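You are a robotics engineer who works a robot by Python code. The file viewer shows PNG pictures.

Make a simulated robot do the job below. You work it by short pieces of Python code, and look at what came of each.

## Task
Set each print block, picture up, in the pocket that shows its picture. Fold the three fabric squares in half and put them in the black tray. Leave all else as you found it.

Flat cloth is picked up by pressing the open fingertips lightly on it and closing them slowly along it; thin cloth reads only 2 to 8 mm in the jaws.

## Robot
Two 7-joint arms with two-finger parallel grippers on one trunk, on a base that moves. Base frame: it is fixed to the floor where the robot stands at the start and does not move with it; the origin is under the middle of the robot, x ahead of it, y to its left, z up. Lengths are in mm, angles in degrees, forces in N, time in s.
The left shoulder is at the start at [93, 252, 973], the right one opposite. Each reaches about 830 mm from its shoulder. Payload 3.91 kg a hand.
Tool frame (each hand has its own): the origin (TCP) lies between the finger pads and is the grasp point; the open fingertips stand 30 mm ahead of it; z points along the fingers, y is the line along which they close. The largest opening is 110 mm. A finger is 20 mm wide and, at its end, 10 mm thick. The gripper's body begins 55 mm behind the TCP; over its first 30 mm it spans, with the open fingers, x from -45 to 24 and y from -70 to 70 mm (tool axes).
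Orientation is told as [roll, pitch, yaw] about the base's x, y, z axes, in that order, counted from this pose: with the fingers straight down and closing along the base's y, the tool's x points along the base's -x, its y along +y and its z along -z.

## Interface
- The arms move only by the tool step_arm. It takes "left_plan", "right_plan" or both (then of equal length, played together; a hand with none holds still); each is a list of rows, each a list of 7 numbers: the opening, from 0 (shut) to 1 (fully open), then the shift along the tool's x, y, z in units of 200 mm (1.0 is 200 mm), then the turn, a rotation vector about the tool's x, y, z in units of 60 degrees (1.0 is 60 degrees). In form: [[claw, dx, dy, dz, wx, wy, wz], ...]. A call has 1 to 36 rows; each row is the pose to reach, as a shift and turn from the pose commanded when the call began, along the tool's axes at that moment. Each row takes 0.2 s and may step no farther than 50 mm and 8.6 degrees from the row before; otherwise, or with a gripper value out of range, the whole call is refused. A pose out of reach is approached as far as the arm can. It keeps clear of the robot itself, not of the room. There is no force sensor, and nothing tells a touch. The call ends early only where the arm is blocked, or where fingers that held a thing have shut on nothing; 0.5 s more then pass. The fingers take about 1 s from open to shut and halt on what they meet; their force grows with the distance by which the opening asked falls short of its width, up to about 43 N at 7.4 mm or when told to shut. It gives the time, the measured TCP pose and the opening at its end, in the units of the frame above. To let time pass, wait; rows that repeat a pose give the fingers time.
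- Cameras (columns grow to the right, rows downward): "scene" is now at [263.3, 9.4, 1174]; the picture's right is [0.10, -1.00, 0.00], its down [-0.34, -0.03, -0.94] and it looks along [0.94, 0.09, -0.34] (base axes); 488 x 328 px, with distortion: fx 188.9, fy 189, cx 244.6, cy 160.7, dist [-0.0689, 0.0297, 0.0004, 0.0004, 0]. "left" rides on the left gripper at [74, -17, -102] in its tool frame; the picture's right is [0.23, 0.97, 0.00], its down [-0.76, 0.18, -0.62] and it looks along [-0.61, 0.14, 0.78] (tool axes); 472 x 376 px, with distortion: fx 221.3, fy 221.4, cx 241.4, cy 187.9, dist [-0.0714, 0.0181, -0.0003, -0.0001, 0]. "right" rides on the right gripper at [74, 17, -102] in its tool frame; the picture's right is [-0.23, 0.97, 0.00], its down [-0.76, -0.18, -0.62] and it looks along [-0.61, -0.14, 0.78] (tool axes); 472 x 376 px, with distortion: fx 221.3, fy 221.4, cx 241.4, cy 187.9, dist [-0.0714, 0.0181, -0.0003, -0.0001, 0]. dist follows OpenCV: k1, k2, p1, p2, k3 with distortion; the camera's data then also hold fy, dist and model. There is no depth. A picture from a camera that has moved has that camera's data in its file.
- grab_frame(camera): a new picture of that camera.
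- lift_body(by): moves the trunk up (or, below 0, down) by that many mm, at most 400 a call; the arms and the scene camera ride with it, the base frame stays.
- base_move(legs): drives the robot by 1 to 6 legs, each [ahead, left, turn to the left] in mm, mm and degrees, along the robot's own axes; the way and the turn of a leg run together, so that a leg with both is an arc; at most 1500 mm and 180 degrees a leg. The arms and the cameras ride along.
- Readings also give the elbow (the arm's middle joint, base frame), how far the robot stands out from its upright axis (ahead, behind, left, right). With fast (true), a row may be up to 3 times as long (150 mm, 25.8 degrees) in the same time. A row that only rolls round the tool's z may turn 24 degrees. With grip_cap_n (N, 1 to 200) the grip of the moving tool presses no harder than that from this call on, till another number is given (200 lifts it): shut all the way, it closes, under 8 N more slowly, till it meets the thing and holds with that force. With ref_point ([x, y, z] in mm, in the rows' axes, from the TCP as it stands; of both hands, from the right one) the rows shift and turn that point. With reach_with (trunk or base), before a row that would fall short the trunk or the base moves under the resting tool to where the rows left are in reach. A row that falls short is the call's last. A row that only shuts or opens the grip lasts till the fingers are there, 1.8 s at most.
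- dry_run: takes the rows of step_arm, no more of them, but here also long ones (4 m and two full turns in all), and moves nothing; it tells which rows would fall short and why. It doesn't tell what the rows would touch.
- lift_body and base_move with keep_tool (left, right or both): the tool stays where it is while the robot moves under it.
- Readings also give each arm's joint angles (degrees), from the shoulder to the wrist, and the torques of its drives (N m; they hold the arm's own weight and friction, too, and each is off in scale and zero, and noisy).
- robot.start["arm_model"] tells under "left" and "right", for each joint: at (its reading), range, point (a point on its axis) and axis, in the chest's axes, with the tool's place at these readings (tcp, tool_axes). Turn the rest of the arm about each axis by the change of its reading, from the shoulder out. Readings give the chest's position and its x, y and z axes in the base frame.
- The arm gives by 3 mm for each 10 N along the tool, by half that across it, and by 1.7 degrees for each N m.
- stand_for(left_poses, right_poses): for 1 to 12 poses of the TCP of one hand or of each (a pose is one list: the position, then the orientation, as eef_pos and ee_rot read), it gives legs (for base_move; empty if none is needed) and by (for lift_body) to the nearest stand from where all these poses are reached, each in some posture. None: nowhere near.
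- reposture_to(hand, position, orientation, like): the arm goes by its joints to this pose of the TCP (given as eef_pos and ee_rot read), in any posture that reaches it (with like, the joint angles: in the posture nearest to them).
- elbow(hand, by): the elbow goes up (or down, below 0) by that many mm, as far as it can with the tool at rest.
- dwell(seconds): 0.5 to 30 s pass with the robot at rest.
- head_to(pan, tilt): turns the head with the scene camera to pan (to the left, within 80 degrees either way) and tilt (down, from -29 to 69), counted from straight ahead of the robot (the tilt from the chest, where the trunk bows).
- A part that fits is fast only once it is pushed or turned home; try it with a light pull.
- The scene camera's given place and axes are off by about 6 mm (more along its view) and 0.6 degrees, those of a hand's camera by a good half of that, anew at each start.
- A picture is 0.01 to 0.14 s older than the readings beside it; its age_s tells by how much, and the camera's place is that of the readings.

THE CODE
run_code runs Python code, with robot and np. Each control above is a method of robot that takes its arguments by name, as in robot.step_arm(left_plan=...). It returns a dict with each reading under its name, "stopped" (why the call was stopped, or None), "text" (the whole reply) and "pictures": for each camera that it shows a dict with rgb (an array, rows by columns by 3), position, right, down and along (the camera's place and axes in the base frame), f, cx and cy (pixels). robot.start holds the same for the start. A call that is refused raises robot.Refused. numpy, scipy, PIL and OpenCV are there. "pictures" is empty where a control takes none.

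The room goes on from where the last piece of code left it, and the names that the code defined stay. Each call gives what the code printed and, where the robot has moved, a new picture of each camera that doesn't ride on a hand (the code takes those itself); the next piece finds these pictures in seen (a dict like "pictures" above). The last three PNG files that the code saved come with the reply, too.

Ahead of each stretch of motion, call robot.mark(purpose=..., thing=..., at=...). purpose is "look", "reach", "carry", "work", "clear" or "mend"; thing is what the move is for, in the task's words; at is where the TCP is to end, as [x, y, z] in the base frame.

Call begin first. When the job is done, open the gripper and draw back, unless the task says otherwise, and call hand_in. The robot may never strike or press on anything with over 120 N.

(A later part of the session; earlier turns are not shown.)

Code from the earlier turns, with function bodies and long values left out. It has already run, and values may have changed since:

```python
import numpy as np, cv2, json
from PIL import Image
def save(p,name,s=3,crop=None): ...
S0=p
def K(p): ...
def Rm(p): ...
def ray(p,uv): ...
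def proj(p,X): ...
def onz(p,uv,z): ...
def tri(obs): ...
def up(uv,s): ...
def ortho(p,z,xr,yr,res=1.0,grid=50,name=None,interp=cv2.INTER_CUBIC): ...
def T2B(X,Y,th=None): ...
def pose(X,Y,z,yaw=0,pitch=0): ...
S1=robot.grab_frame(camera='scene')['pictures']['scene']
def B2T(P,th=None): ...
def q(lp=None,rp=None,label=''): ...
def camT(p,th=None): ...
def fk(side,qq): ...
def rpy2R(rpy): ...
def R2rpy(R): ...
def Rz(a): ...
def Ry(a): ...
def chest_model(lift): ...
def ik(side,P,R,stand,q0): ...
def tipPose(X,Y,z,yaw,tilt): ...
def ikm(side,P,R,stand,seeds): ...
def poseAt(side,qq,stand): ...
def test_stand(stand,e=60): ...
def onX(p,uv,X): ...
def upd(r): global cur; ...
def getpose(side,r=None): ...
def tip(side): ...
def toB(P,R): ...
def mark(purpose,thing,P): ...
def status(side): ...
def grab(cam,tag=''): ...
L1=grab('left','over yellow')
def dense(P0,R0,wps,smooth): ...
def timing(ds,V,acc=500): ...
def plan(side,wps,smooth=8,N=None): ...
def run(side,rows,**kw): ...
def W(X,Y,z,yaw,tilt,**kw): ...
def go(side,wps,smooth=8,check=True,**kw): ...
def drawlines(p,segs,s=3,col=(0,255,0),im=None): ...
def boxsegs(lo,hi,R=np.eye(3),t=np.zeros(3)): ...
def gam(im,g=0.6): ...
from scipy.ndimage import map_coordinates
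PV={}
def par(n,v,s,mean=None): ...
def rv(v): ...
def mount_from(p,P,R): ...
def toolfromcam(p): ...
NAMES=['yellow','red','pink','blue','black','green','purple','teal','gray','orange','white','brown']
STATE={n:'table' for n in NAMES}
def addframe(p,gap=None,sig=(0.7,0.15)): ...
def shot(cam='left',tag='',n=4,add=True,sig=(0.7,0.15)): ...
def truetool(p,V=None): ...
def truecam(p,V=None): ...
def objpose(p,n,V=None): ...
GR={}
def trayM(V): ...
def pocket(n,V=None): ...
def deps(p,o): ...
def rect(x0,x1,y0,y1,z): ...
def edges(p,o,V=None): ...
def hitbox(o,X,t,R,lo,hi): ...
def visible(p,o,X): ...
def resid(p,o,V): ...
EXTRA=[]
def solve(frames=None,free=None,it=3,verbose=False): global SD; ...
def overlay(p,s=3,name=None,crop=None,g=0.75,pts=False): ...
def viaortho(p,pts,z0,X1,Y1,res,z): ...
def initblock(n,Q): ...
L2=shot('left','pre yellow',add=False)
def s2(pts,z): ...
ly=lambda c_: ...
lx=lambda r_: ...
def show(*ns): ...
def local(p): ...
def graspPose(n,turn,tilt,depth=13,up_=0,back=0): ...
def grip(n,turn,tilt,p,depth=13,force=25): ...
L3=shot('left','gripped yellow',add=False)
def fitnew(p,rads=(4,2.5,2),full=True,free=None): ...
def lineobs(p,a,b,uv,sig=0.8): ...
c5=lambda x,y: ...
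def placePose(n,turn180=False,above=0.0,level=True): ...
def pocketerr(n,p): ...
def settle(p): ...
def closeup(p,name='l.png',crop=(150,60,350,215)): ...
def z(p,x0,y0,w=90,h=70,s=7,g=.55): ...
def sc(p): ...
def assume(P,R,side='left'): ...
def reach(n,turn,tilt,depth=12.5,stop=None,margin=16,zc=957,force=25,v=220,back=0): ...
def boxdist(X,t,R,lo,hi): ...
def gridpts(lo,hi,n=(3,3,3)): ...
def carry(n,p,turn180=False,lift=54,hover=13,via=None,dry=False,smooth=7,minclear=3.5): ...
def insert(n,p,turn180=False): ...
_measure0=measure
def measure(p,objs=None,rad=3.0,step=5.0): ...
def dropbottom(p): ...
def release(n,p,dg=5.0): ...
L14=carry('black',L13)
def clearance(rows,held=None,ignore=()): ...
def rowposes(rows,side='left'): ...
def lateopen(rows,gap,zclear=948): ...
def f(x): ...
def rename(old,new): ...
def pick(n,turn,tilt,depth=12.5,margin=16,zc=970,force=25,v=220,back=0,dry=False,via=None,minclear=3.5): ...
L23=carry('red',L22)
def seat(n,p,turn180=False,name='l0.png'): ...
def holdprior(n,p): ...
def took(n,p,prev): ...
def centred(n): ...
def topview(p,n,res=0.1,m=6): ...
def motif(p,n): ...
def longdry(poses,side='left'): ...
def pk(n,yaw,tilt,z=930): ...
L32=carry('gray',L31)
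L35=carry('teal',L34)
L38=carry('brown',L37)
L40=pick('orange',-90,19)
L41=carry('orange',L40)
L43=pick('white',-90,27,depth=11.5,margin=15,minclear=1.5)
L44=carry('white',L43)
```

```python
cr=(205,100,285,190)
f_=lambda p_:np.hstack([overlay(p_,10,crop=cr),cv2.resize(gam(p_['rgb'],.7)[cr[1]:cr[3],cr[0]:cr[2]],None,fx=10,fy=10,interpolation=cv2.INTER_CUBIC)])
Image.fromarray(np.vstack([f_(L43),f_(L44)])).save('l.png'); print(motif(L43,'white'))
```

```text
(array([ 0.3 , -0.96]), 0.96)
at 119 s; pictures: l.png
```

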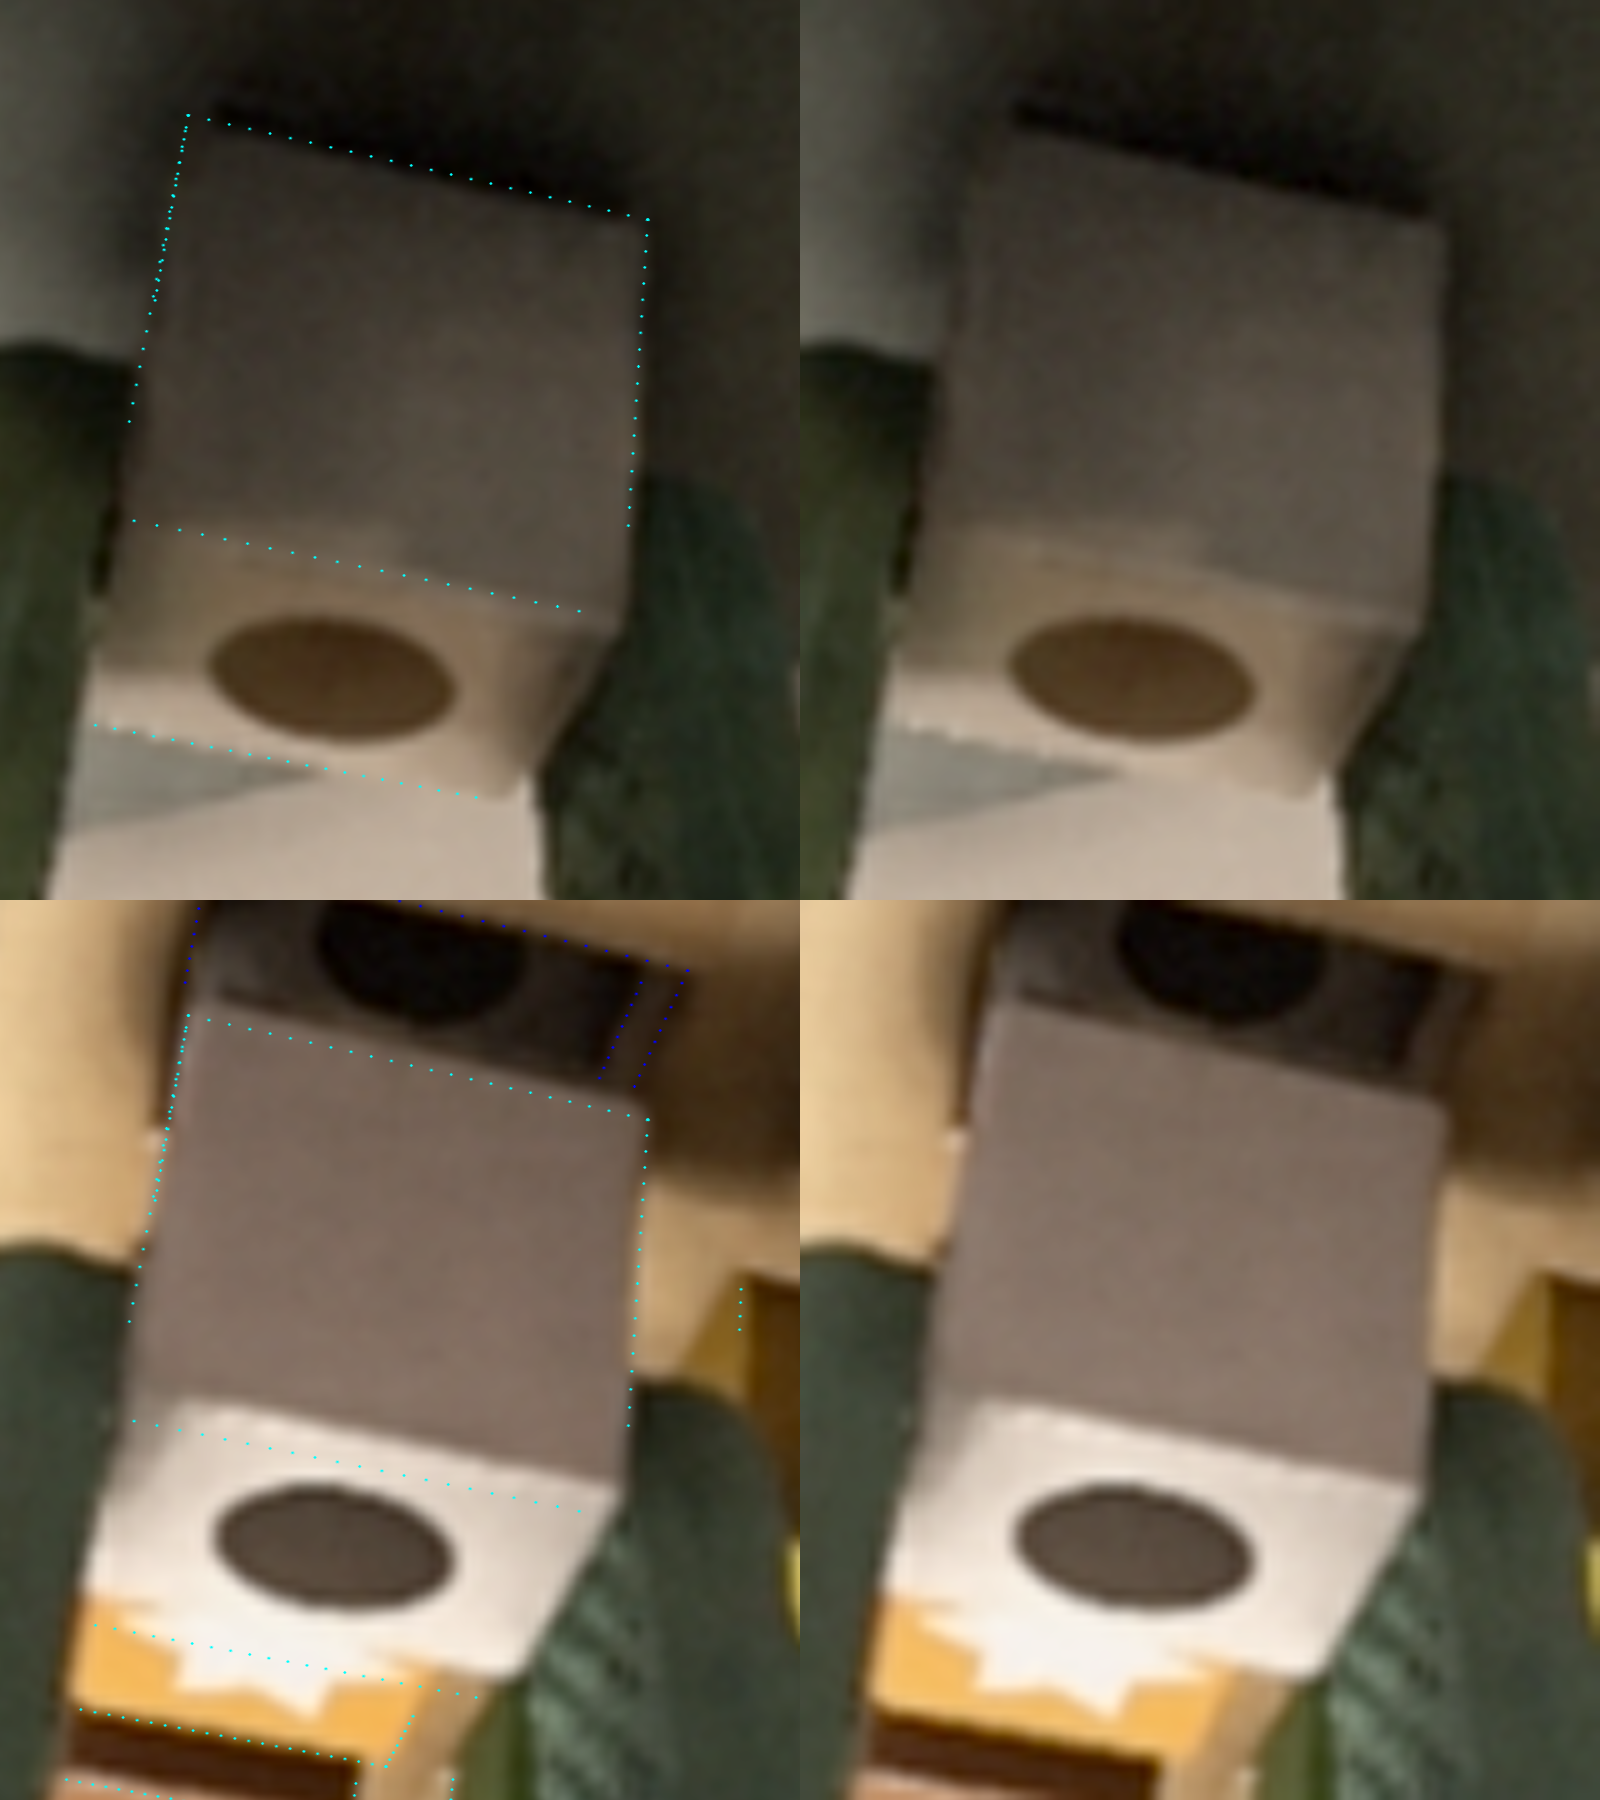

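```python
Lx=shot('left',add=False); print('change since hover',np.abs(Lx['avg']-L44['avg'])[110:185,215:270].mean(),np.abs(L43['avg']-L44['avg'])[110:185,215:270].mean())
g_old=PV['g_white'].copy(); GR_old=GR['white'].copy()
def edgeoffs(p,g):
    PV['g_white'][:]=g; keep=dict(p['obs']); _measure0(p,['white'],rad=2.2,step=3); ei=p['obs']['white'][0]; r_=resid(p,'white',PV); ob=p['obs']['white']; p['obs']=keep
    return ob,{int(e):(round(float(np.median(r_[ei==e])),2),int((ei==e).sum())) for e in np.unique(ei)}
ob0,e0=edgeoffs(L43,g_old); print(e0)
P,R=truetool(L44); g1=g_old.copy(); g1[:3]+=R.T@np.array([0,0,-2.1])
ob1,e1=edgeoffs(L44,g1); print(e1,motif(L44,'white'))
def dot(p):
    im=p['avg'].mean(2); sub=cv2.resize(im[152:182,220:256].astype(np.float32),None,fx=8,fy=8,interpolation=cv2.INTER_CUBIC); sub=np.log(sub); g=cv2.GaussianBlur(sub,(0,0),3); c0=np.array([143,(124 if p is L43 else 100)]); pts=[]
    for a_ in np.arange(0,360,10):
        d_=np.array([np.cos(np.radians(a_)),np.sin(np.radians(a_))*0.55]); s_=np.arange(70,130,0.5); q_=c0+s_[:,None]*d_; v=map_coordinates(np.exp(g),[q_[:,1],q_[:,0]],order=1); pts.append(q_[np.argmax(np.gradient(v))])
    e=cv2.fitEllipse(np.array(pts,np.float32)); return np.array(e[0])/8,np.array(e[1])/8,e[2]
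print(dot(L43),dot(L44)); PV['g_white'][:]=g_old
```

```text
change since hover 1.2035353535353535 60.96252525252525
{0: (-0.02, 11), 2: (-0.58, 14), 6: (0.78, 14), 7: (-0.47, 4), 9: (0.2, 8), 11: (-0.25, 10)}
{0: (-0.06, 6), 2: (-0.1, 16), 6: (0.82, 14), 7: (-0.12, 6), 9: (0.05, 11), 11: (0.23, 11)} (array([ 0.1 , -0.76]), 0.95)
(array([18.23, 15.95]), array([12.62, 24.83]), 97.5248031616211) (array([18.36, 12.78]), array([12.77, 24.43]), 97.70301818847656)
at 119 s; pictures: none, as the robot has not moved
```

```python
L43['state']['white']='skip'; L43['obs'].pop('white',None)
EXTRA[:]=[e for e in EXTRA if 'g_white' not in e[0]]
par('g_white',g1,0.15); measure(L44,rad=2); solve(frames=[L44],free={L44['id'],'g_white'},it=2); pocketerr('white',L44)
L45=seat('white',L44)
print(longdry([graspPose('purple',-180,10,up_=45),graspPose('purple',-180,10),pk('purple',-45,10,975),pk('purple',0,10)]))
pick('purple',-180,10,dry=True)
```

```text
white underside vs pocket mouth [-0.61  0.05 10.68] angles [-0.28 -0.17  0.35]
clearance {('fing', 'yellow'): (7.5, 4.0), ('fing', 'blue'): (7.6, 4.0), ('fing', 'tray'): (8.9, 4.0)}
["left joints allow a turn about the tool's z of: [170.0, -170.0]"]
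track [ 0.22 -0.11  0.1 ] f [ 0.42 -0.51  0.53 -0.23  0.16  0.27]
white underside vs pocket mouth [-0.45  0.01 -6.5 ] angles [ 0.19  0.53 -0.12]
["left joints allow a turn about the tool's z of: [170.0, -170.0]"]
released 34.0 tool moved [ 0.03 -0.12  0.05]
white underside vs pocket mouth [-0.19 -0.16 -6.29] angles [ 0.    0.   -0.11]
every row is in reach
13 rows; open at 3 clearance {('fing', 'yellow'): (5.1, 0.0), ('fing', 'blue'): (5.5, 0.0), ('fing', 'purple'): (8.0, 13.0), ('fing', 'white'): (1.5, 0.8), ('fing', 'tray'): (8.9, 0.0)}
at 121 s; pictures: scene, l0.png
```

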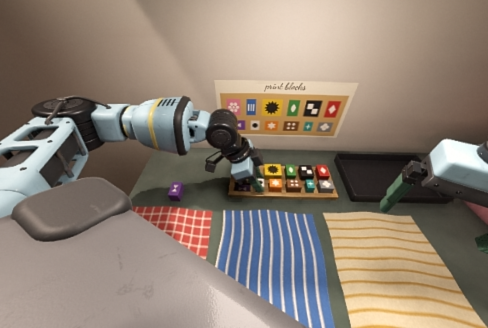

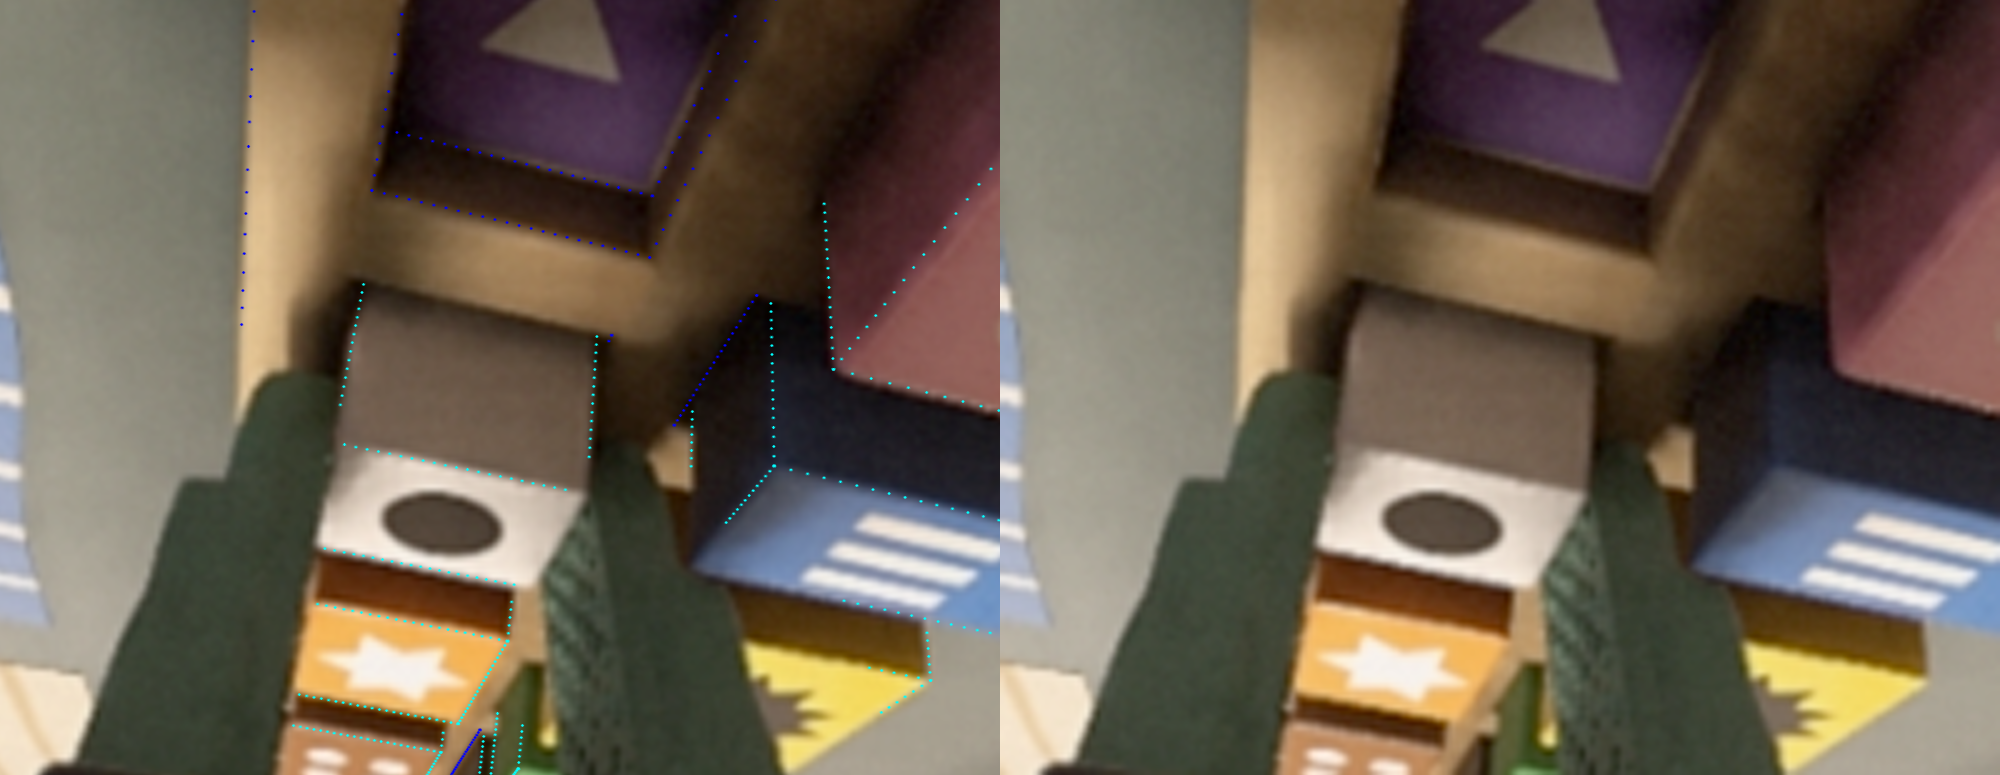

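```python
L46=pick('purple',-180,10); closeup(L46,'l1.png')
L47=carry('purple',L46,turn180=True); overlay(L47,3,'l.png'); print(motif(L46,'purple'),motif(L47,'purple')); print({n:float(PV['p_'+n][3].round(1)) for n in NAMES if STATE[n]=='pocket'})
```

```text
13 rows; open at 3 clearance {('fing', 'yellow'): (5.1, 0.0), ('fing', 'blue'): (5.5, 0.0), ('fing', 'purple'): (8.0, 13.0), ('fing', 'white'): (1.5, 0.8), ('fing', 'tray'): (8.9, 0.0)}
["left joints allow a turn about the tool's z of: [150.0, -190.0]"]
left t 124.6 tip [751.9  45.  922.2] rpy [  0.3 -10.1 -88.7] gap 47.0 q [101.1, 91.4, -91.8, 129.9, 86.6, -71.8, -22.9] elbow [ 602.  350. 1189.] chest [320.8, -84.5, 1200.3]
track [ 1.81 -1.2  -1.25]
n 22545 med 0.34 step 0.06
in hand: expected [-0.49  0.   16.32] fit [-0.11  0.19 16.77 -0.18 -0.24 -0.16]  fingertip depth 13.0
17 rows; clearance {('fing', 'white'): (7.8, 17.0), ('blk', 'tray'): (10.6, 17.0)}
["left joints allow a turn about the tool's z of: [270.0, -70.0]"]
left t 128.4 tip [ 784.1 -148.1  948.6] rpy [  0.  -10.2   0.5] gap 47.0 q [108.0, 49.2, -92.3, 117.9, 76.5, -88.3, 97.3] elbow [ 748.  159. 1183.] chest [320.7, -84.5, 1200.7]
n 22838 med 0.35 step 0.06
f55 [-0.08  0.24 -0.06 -0.03  0.16 -0.03] +- [0.19 0.2  0.21 0.08 0.1  0.07]
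g_purple [-0.08  0.28 16.85 -0.22 -0.52 -0.16] +- [0.3  0.17 0.5  0.28 0.31 0.35]
purple underside vs pocket mouth [ 2.81 -0.21 12.84] angles [ 0.15 -0.55 -0.18]
(array([-0.66, -0.29]), 0.86) (array([-0.66, -0.29]), 0.93)
{'yellow': 3.2, 'red': 2.7, 'pink': 2.9, 'blue': 3.5, 'black': 3.1, 'green': 3.2, 'teal': 3.1, 'gray': 3.0, 'orange': 3.9, 'white': 3.6, 'brown': 4.3}
at 128 s; pictures: scene, l1.png, l.png
```

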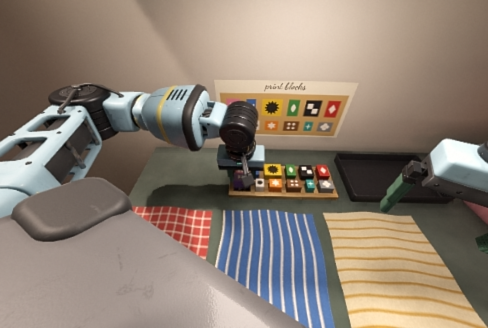

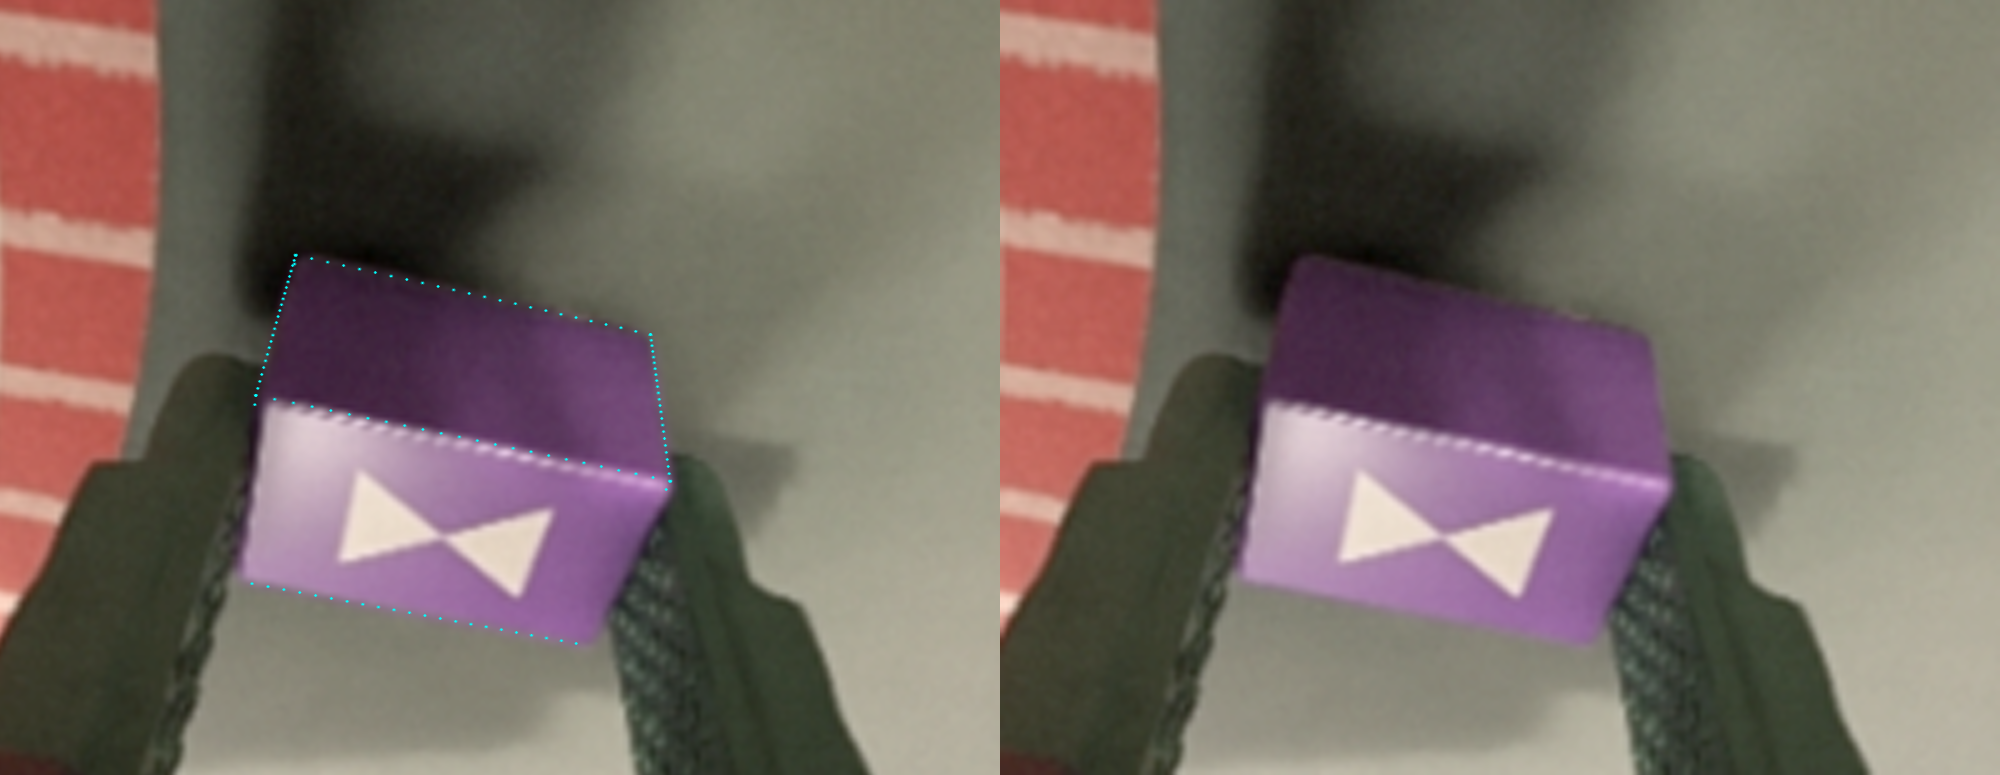

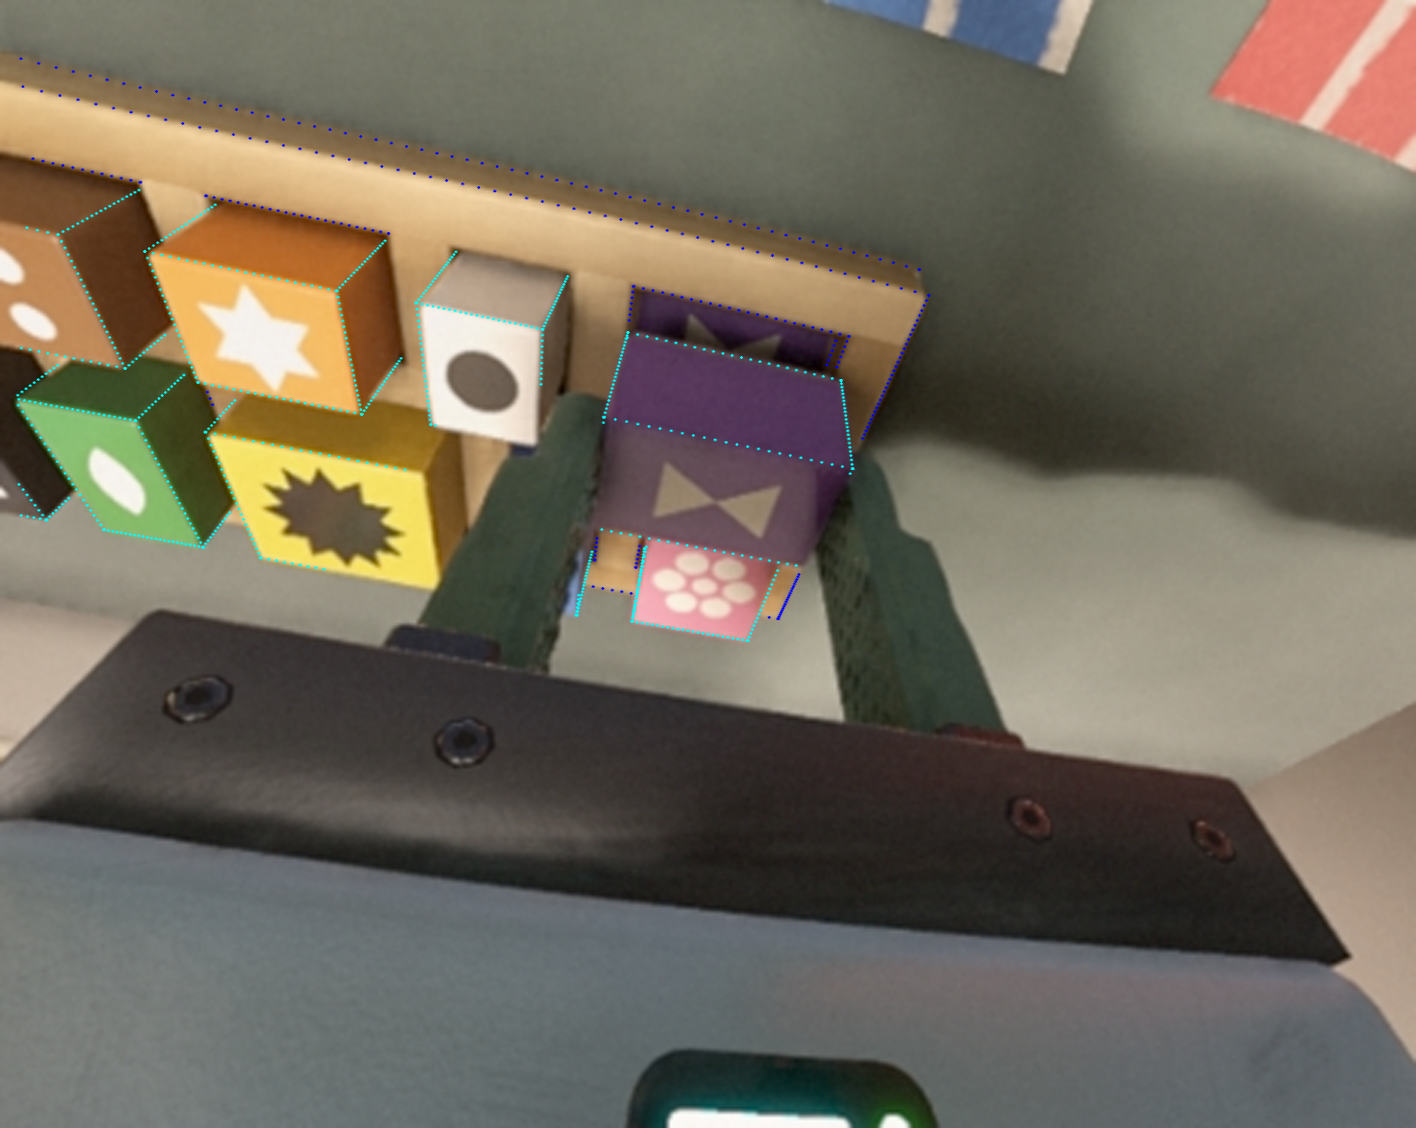

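```python
L48=seat('purple',L47,turn180=True)
S3=shot('scene','blocks done',add=False)
ZT=PV['zt'][0]-2.5; print(ZT,PV['mscene'])
def tsc(p):
    q_=dict(p); q_['cam']='scene'; q_['id']='zero'; return truecam(q_)
ortho(tsc(S3),ZT+1,(400,1000),(-900,250),0.7,50,'o.png')
ortho(tsc(camT(S1)),ZT+1,(400,1000),(-1100,250),0.8,50,'o2.png');
```

```text
clearance {('fing', 'white'): (5.7, 0.8), ('fing', 'tray'): (8.5, 4.0)}
["left joints allow a turn about the tool's z of: [270.0, -70.0]"]
track [0.08 0.51 0.17] f [-0.56  0.24  0.36 -0.03  0.2  -0.  ]
purple underside vs pocket mouth [-0.47  0.45 -6.21] angles [ 0.1  -0.09  0.2 ]
["left joints allow a turn about the tool's z of: [270.0, -70.0]"]
released 51.9 tool moved [-0.  -0.  -0.1]
purple underside vs pocket mouth [-0.4   0.21 -6.22] angles [0.   0.   0.19]
903.1713750359737 [ 0.47 -4.54 -4.09  0.16 -0.17 -0.07]
at 130 s; pictures: scene, l0.png, o.png, o2.png
```

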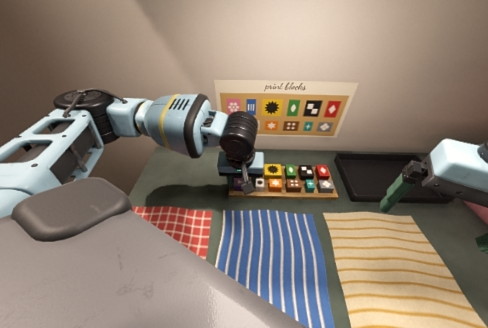

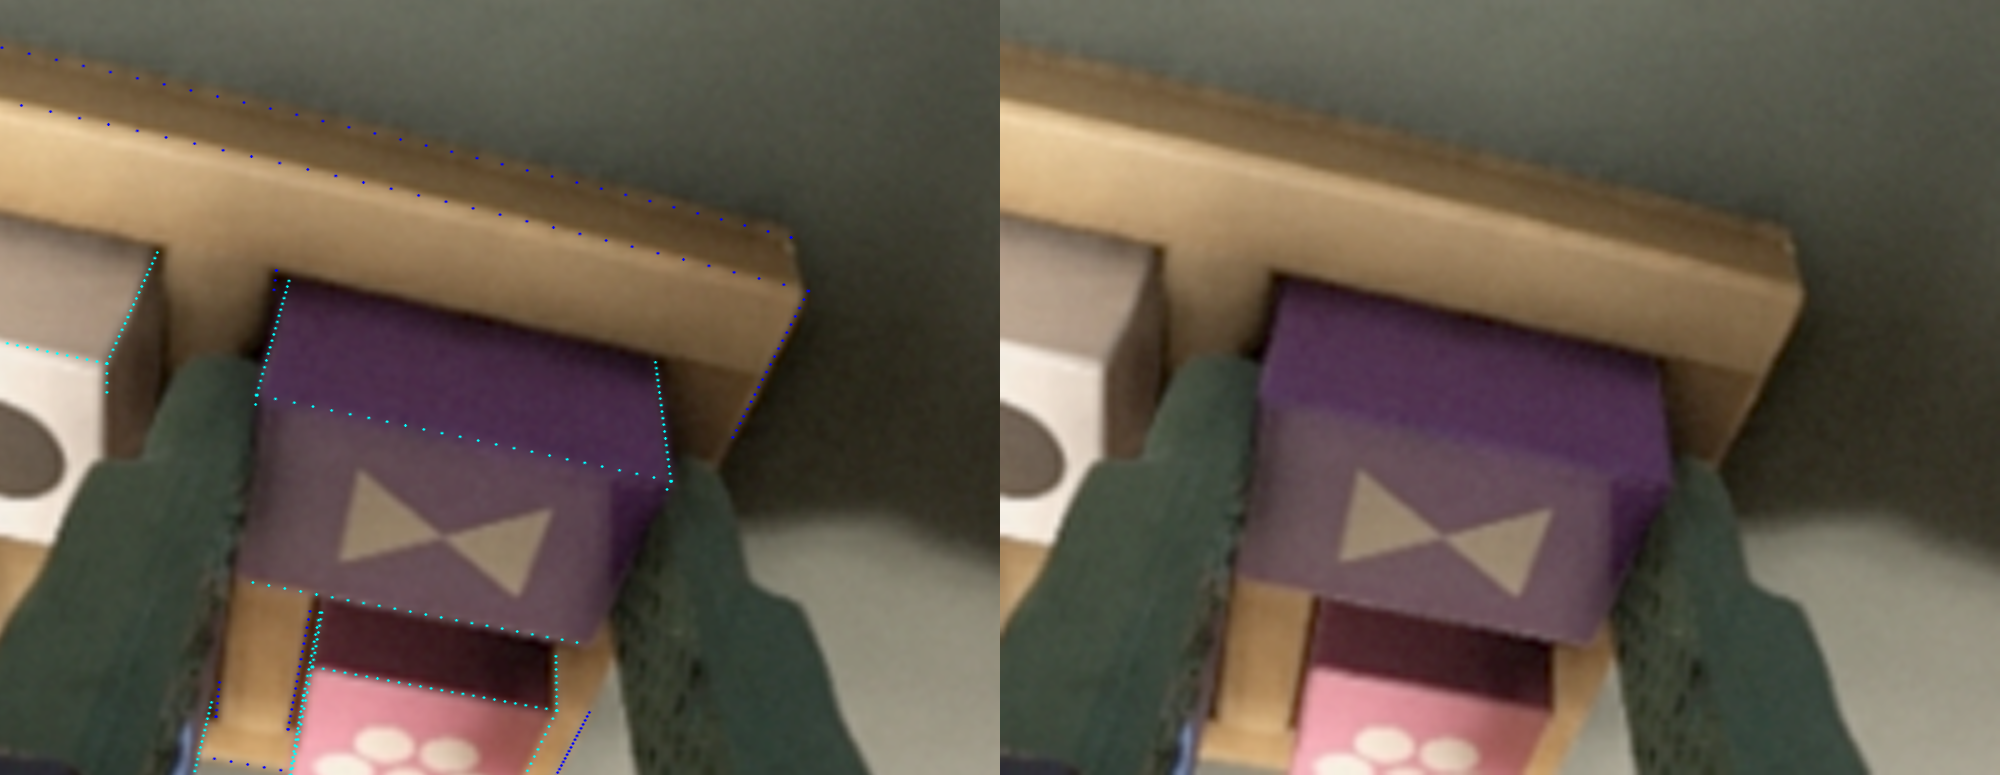

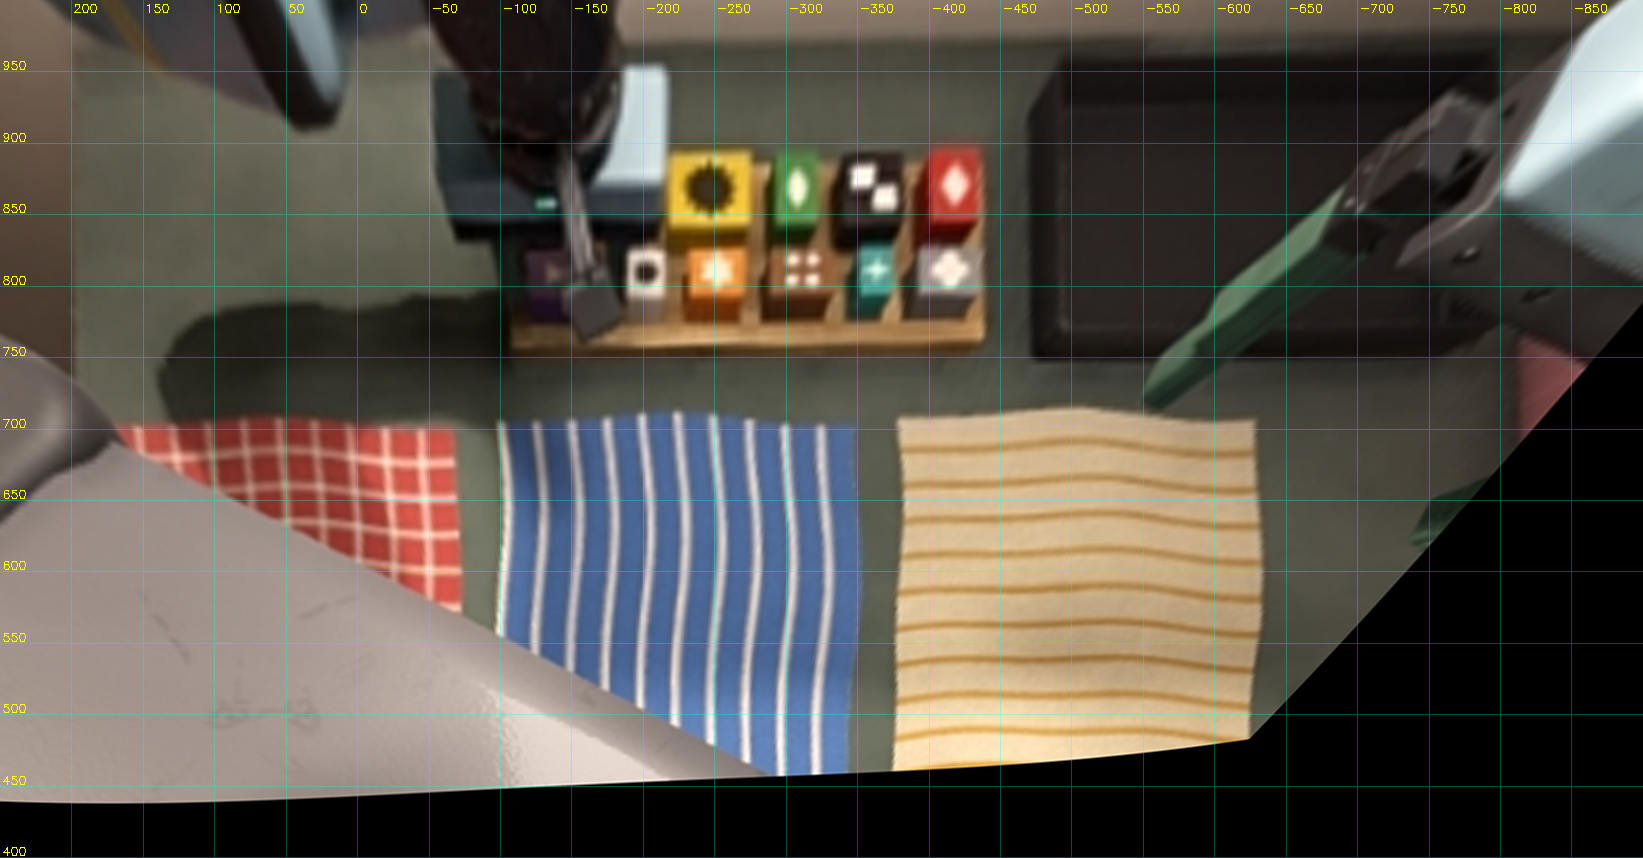

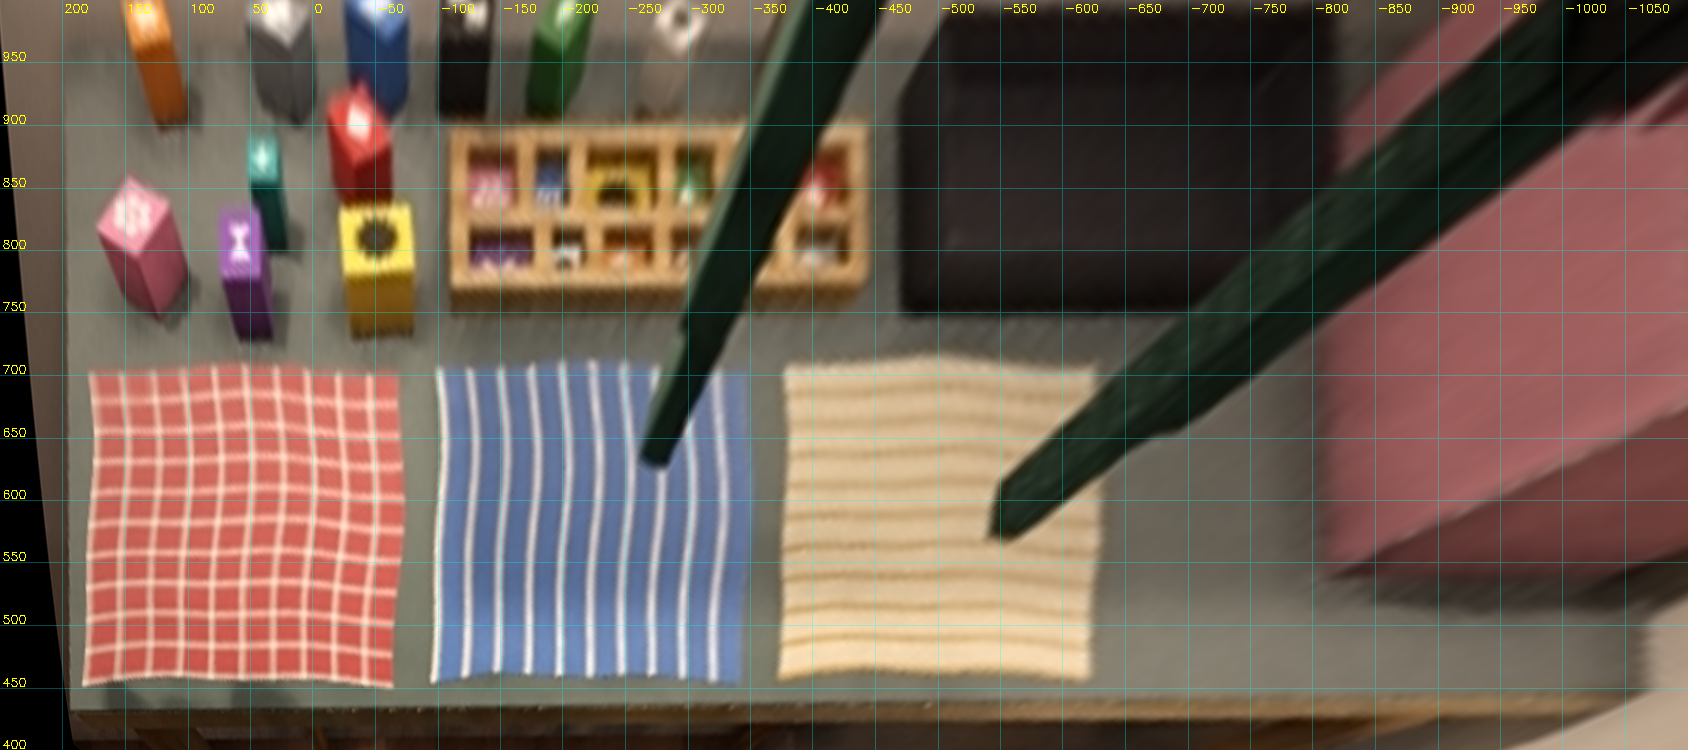

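```python
c32,c35,c23,c14=truecam(L32),truecam(L35),truecam(L23),truecam(L14)
print('rim near-left',tri([(c32,up((322,203),3)),(c35,up((92,155),3))]))
print('rim far-left',tri([(c32,up((462,592),3)),(c23,up((442,562),3)),(c14,up((272,533),3))]))
print('foot far-left',tri([(c23,up((478,480),3)),(c14,up((322,460),3))]))
for n,ob in [('blue fl',[(L1,(618,120)),(L2,(584,105)),(L3,(571,134)),(L47,(1066,72))]),('red fr',[(L1,(727,130)),(L2,(719,128)),(L3,(744,166)),(L47,(1211,95))]),('blue fr',[(L38,(447,394)),(L41,(468,504)),(L32,(1129,28))])]:
    print(n,tri([(truecam(p_),up(uv,3)) for p_,uv in ob]))
def g3(p,crop,s,g=.55): return cv2.resize(gam(p['rgb'],g)[crop[1]:crop[3],crop[0]:crop[2]],None,fx=s,fy=s,interpolation=cv2.INTER_CUBIC)
Image.fromarray(g3(S1,(200,0,440,130),7)).save('a.png'); Image.fromarray(g3(S0,(320,70,488,215),8)).save('b.png'); Image.fromarray(g3(S3,(320,135,488,250),8)).save('c.png')
```

```text
rim near-left (array([ 751.62, -473.97,  933.52]), [array([ 0., -0.]), array([-0.1, -0. ])])
rim far-left (array([ 922.01, -472.15,  935.6 ]), [array([-0.4,  0.4]), array([ 0.1, -0.5]), array([0.5, 0. ])])
foot far-left (array([ 921.96, -470.37,  902.3 ]), [array([-0.1,  1.2]), array([ 0.1, -1.2])])
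blue fl (array([704.5 , -97.63, 904.74]), [array([-0.2, -0.5]), array([-0.2,  0.4]), array([0.5, 0.2]), array([-0. ,  0.1])])
red fr (array([700.44, -67.06, 903.53]), [array([-0.1, -0.7]), array([-0.3,  0.1]), array([0.5, 0.7]), array([-0.2,  0.3])])
blue fr (array([ 702.62, -346.73,  903.69]), [array([ 0.2, -0.2]), array([0.4, 0.4]), array([ 1.2, -1.3])])
at 130 s; pictures: a.png, b.png, c.png
```

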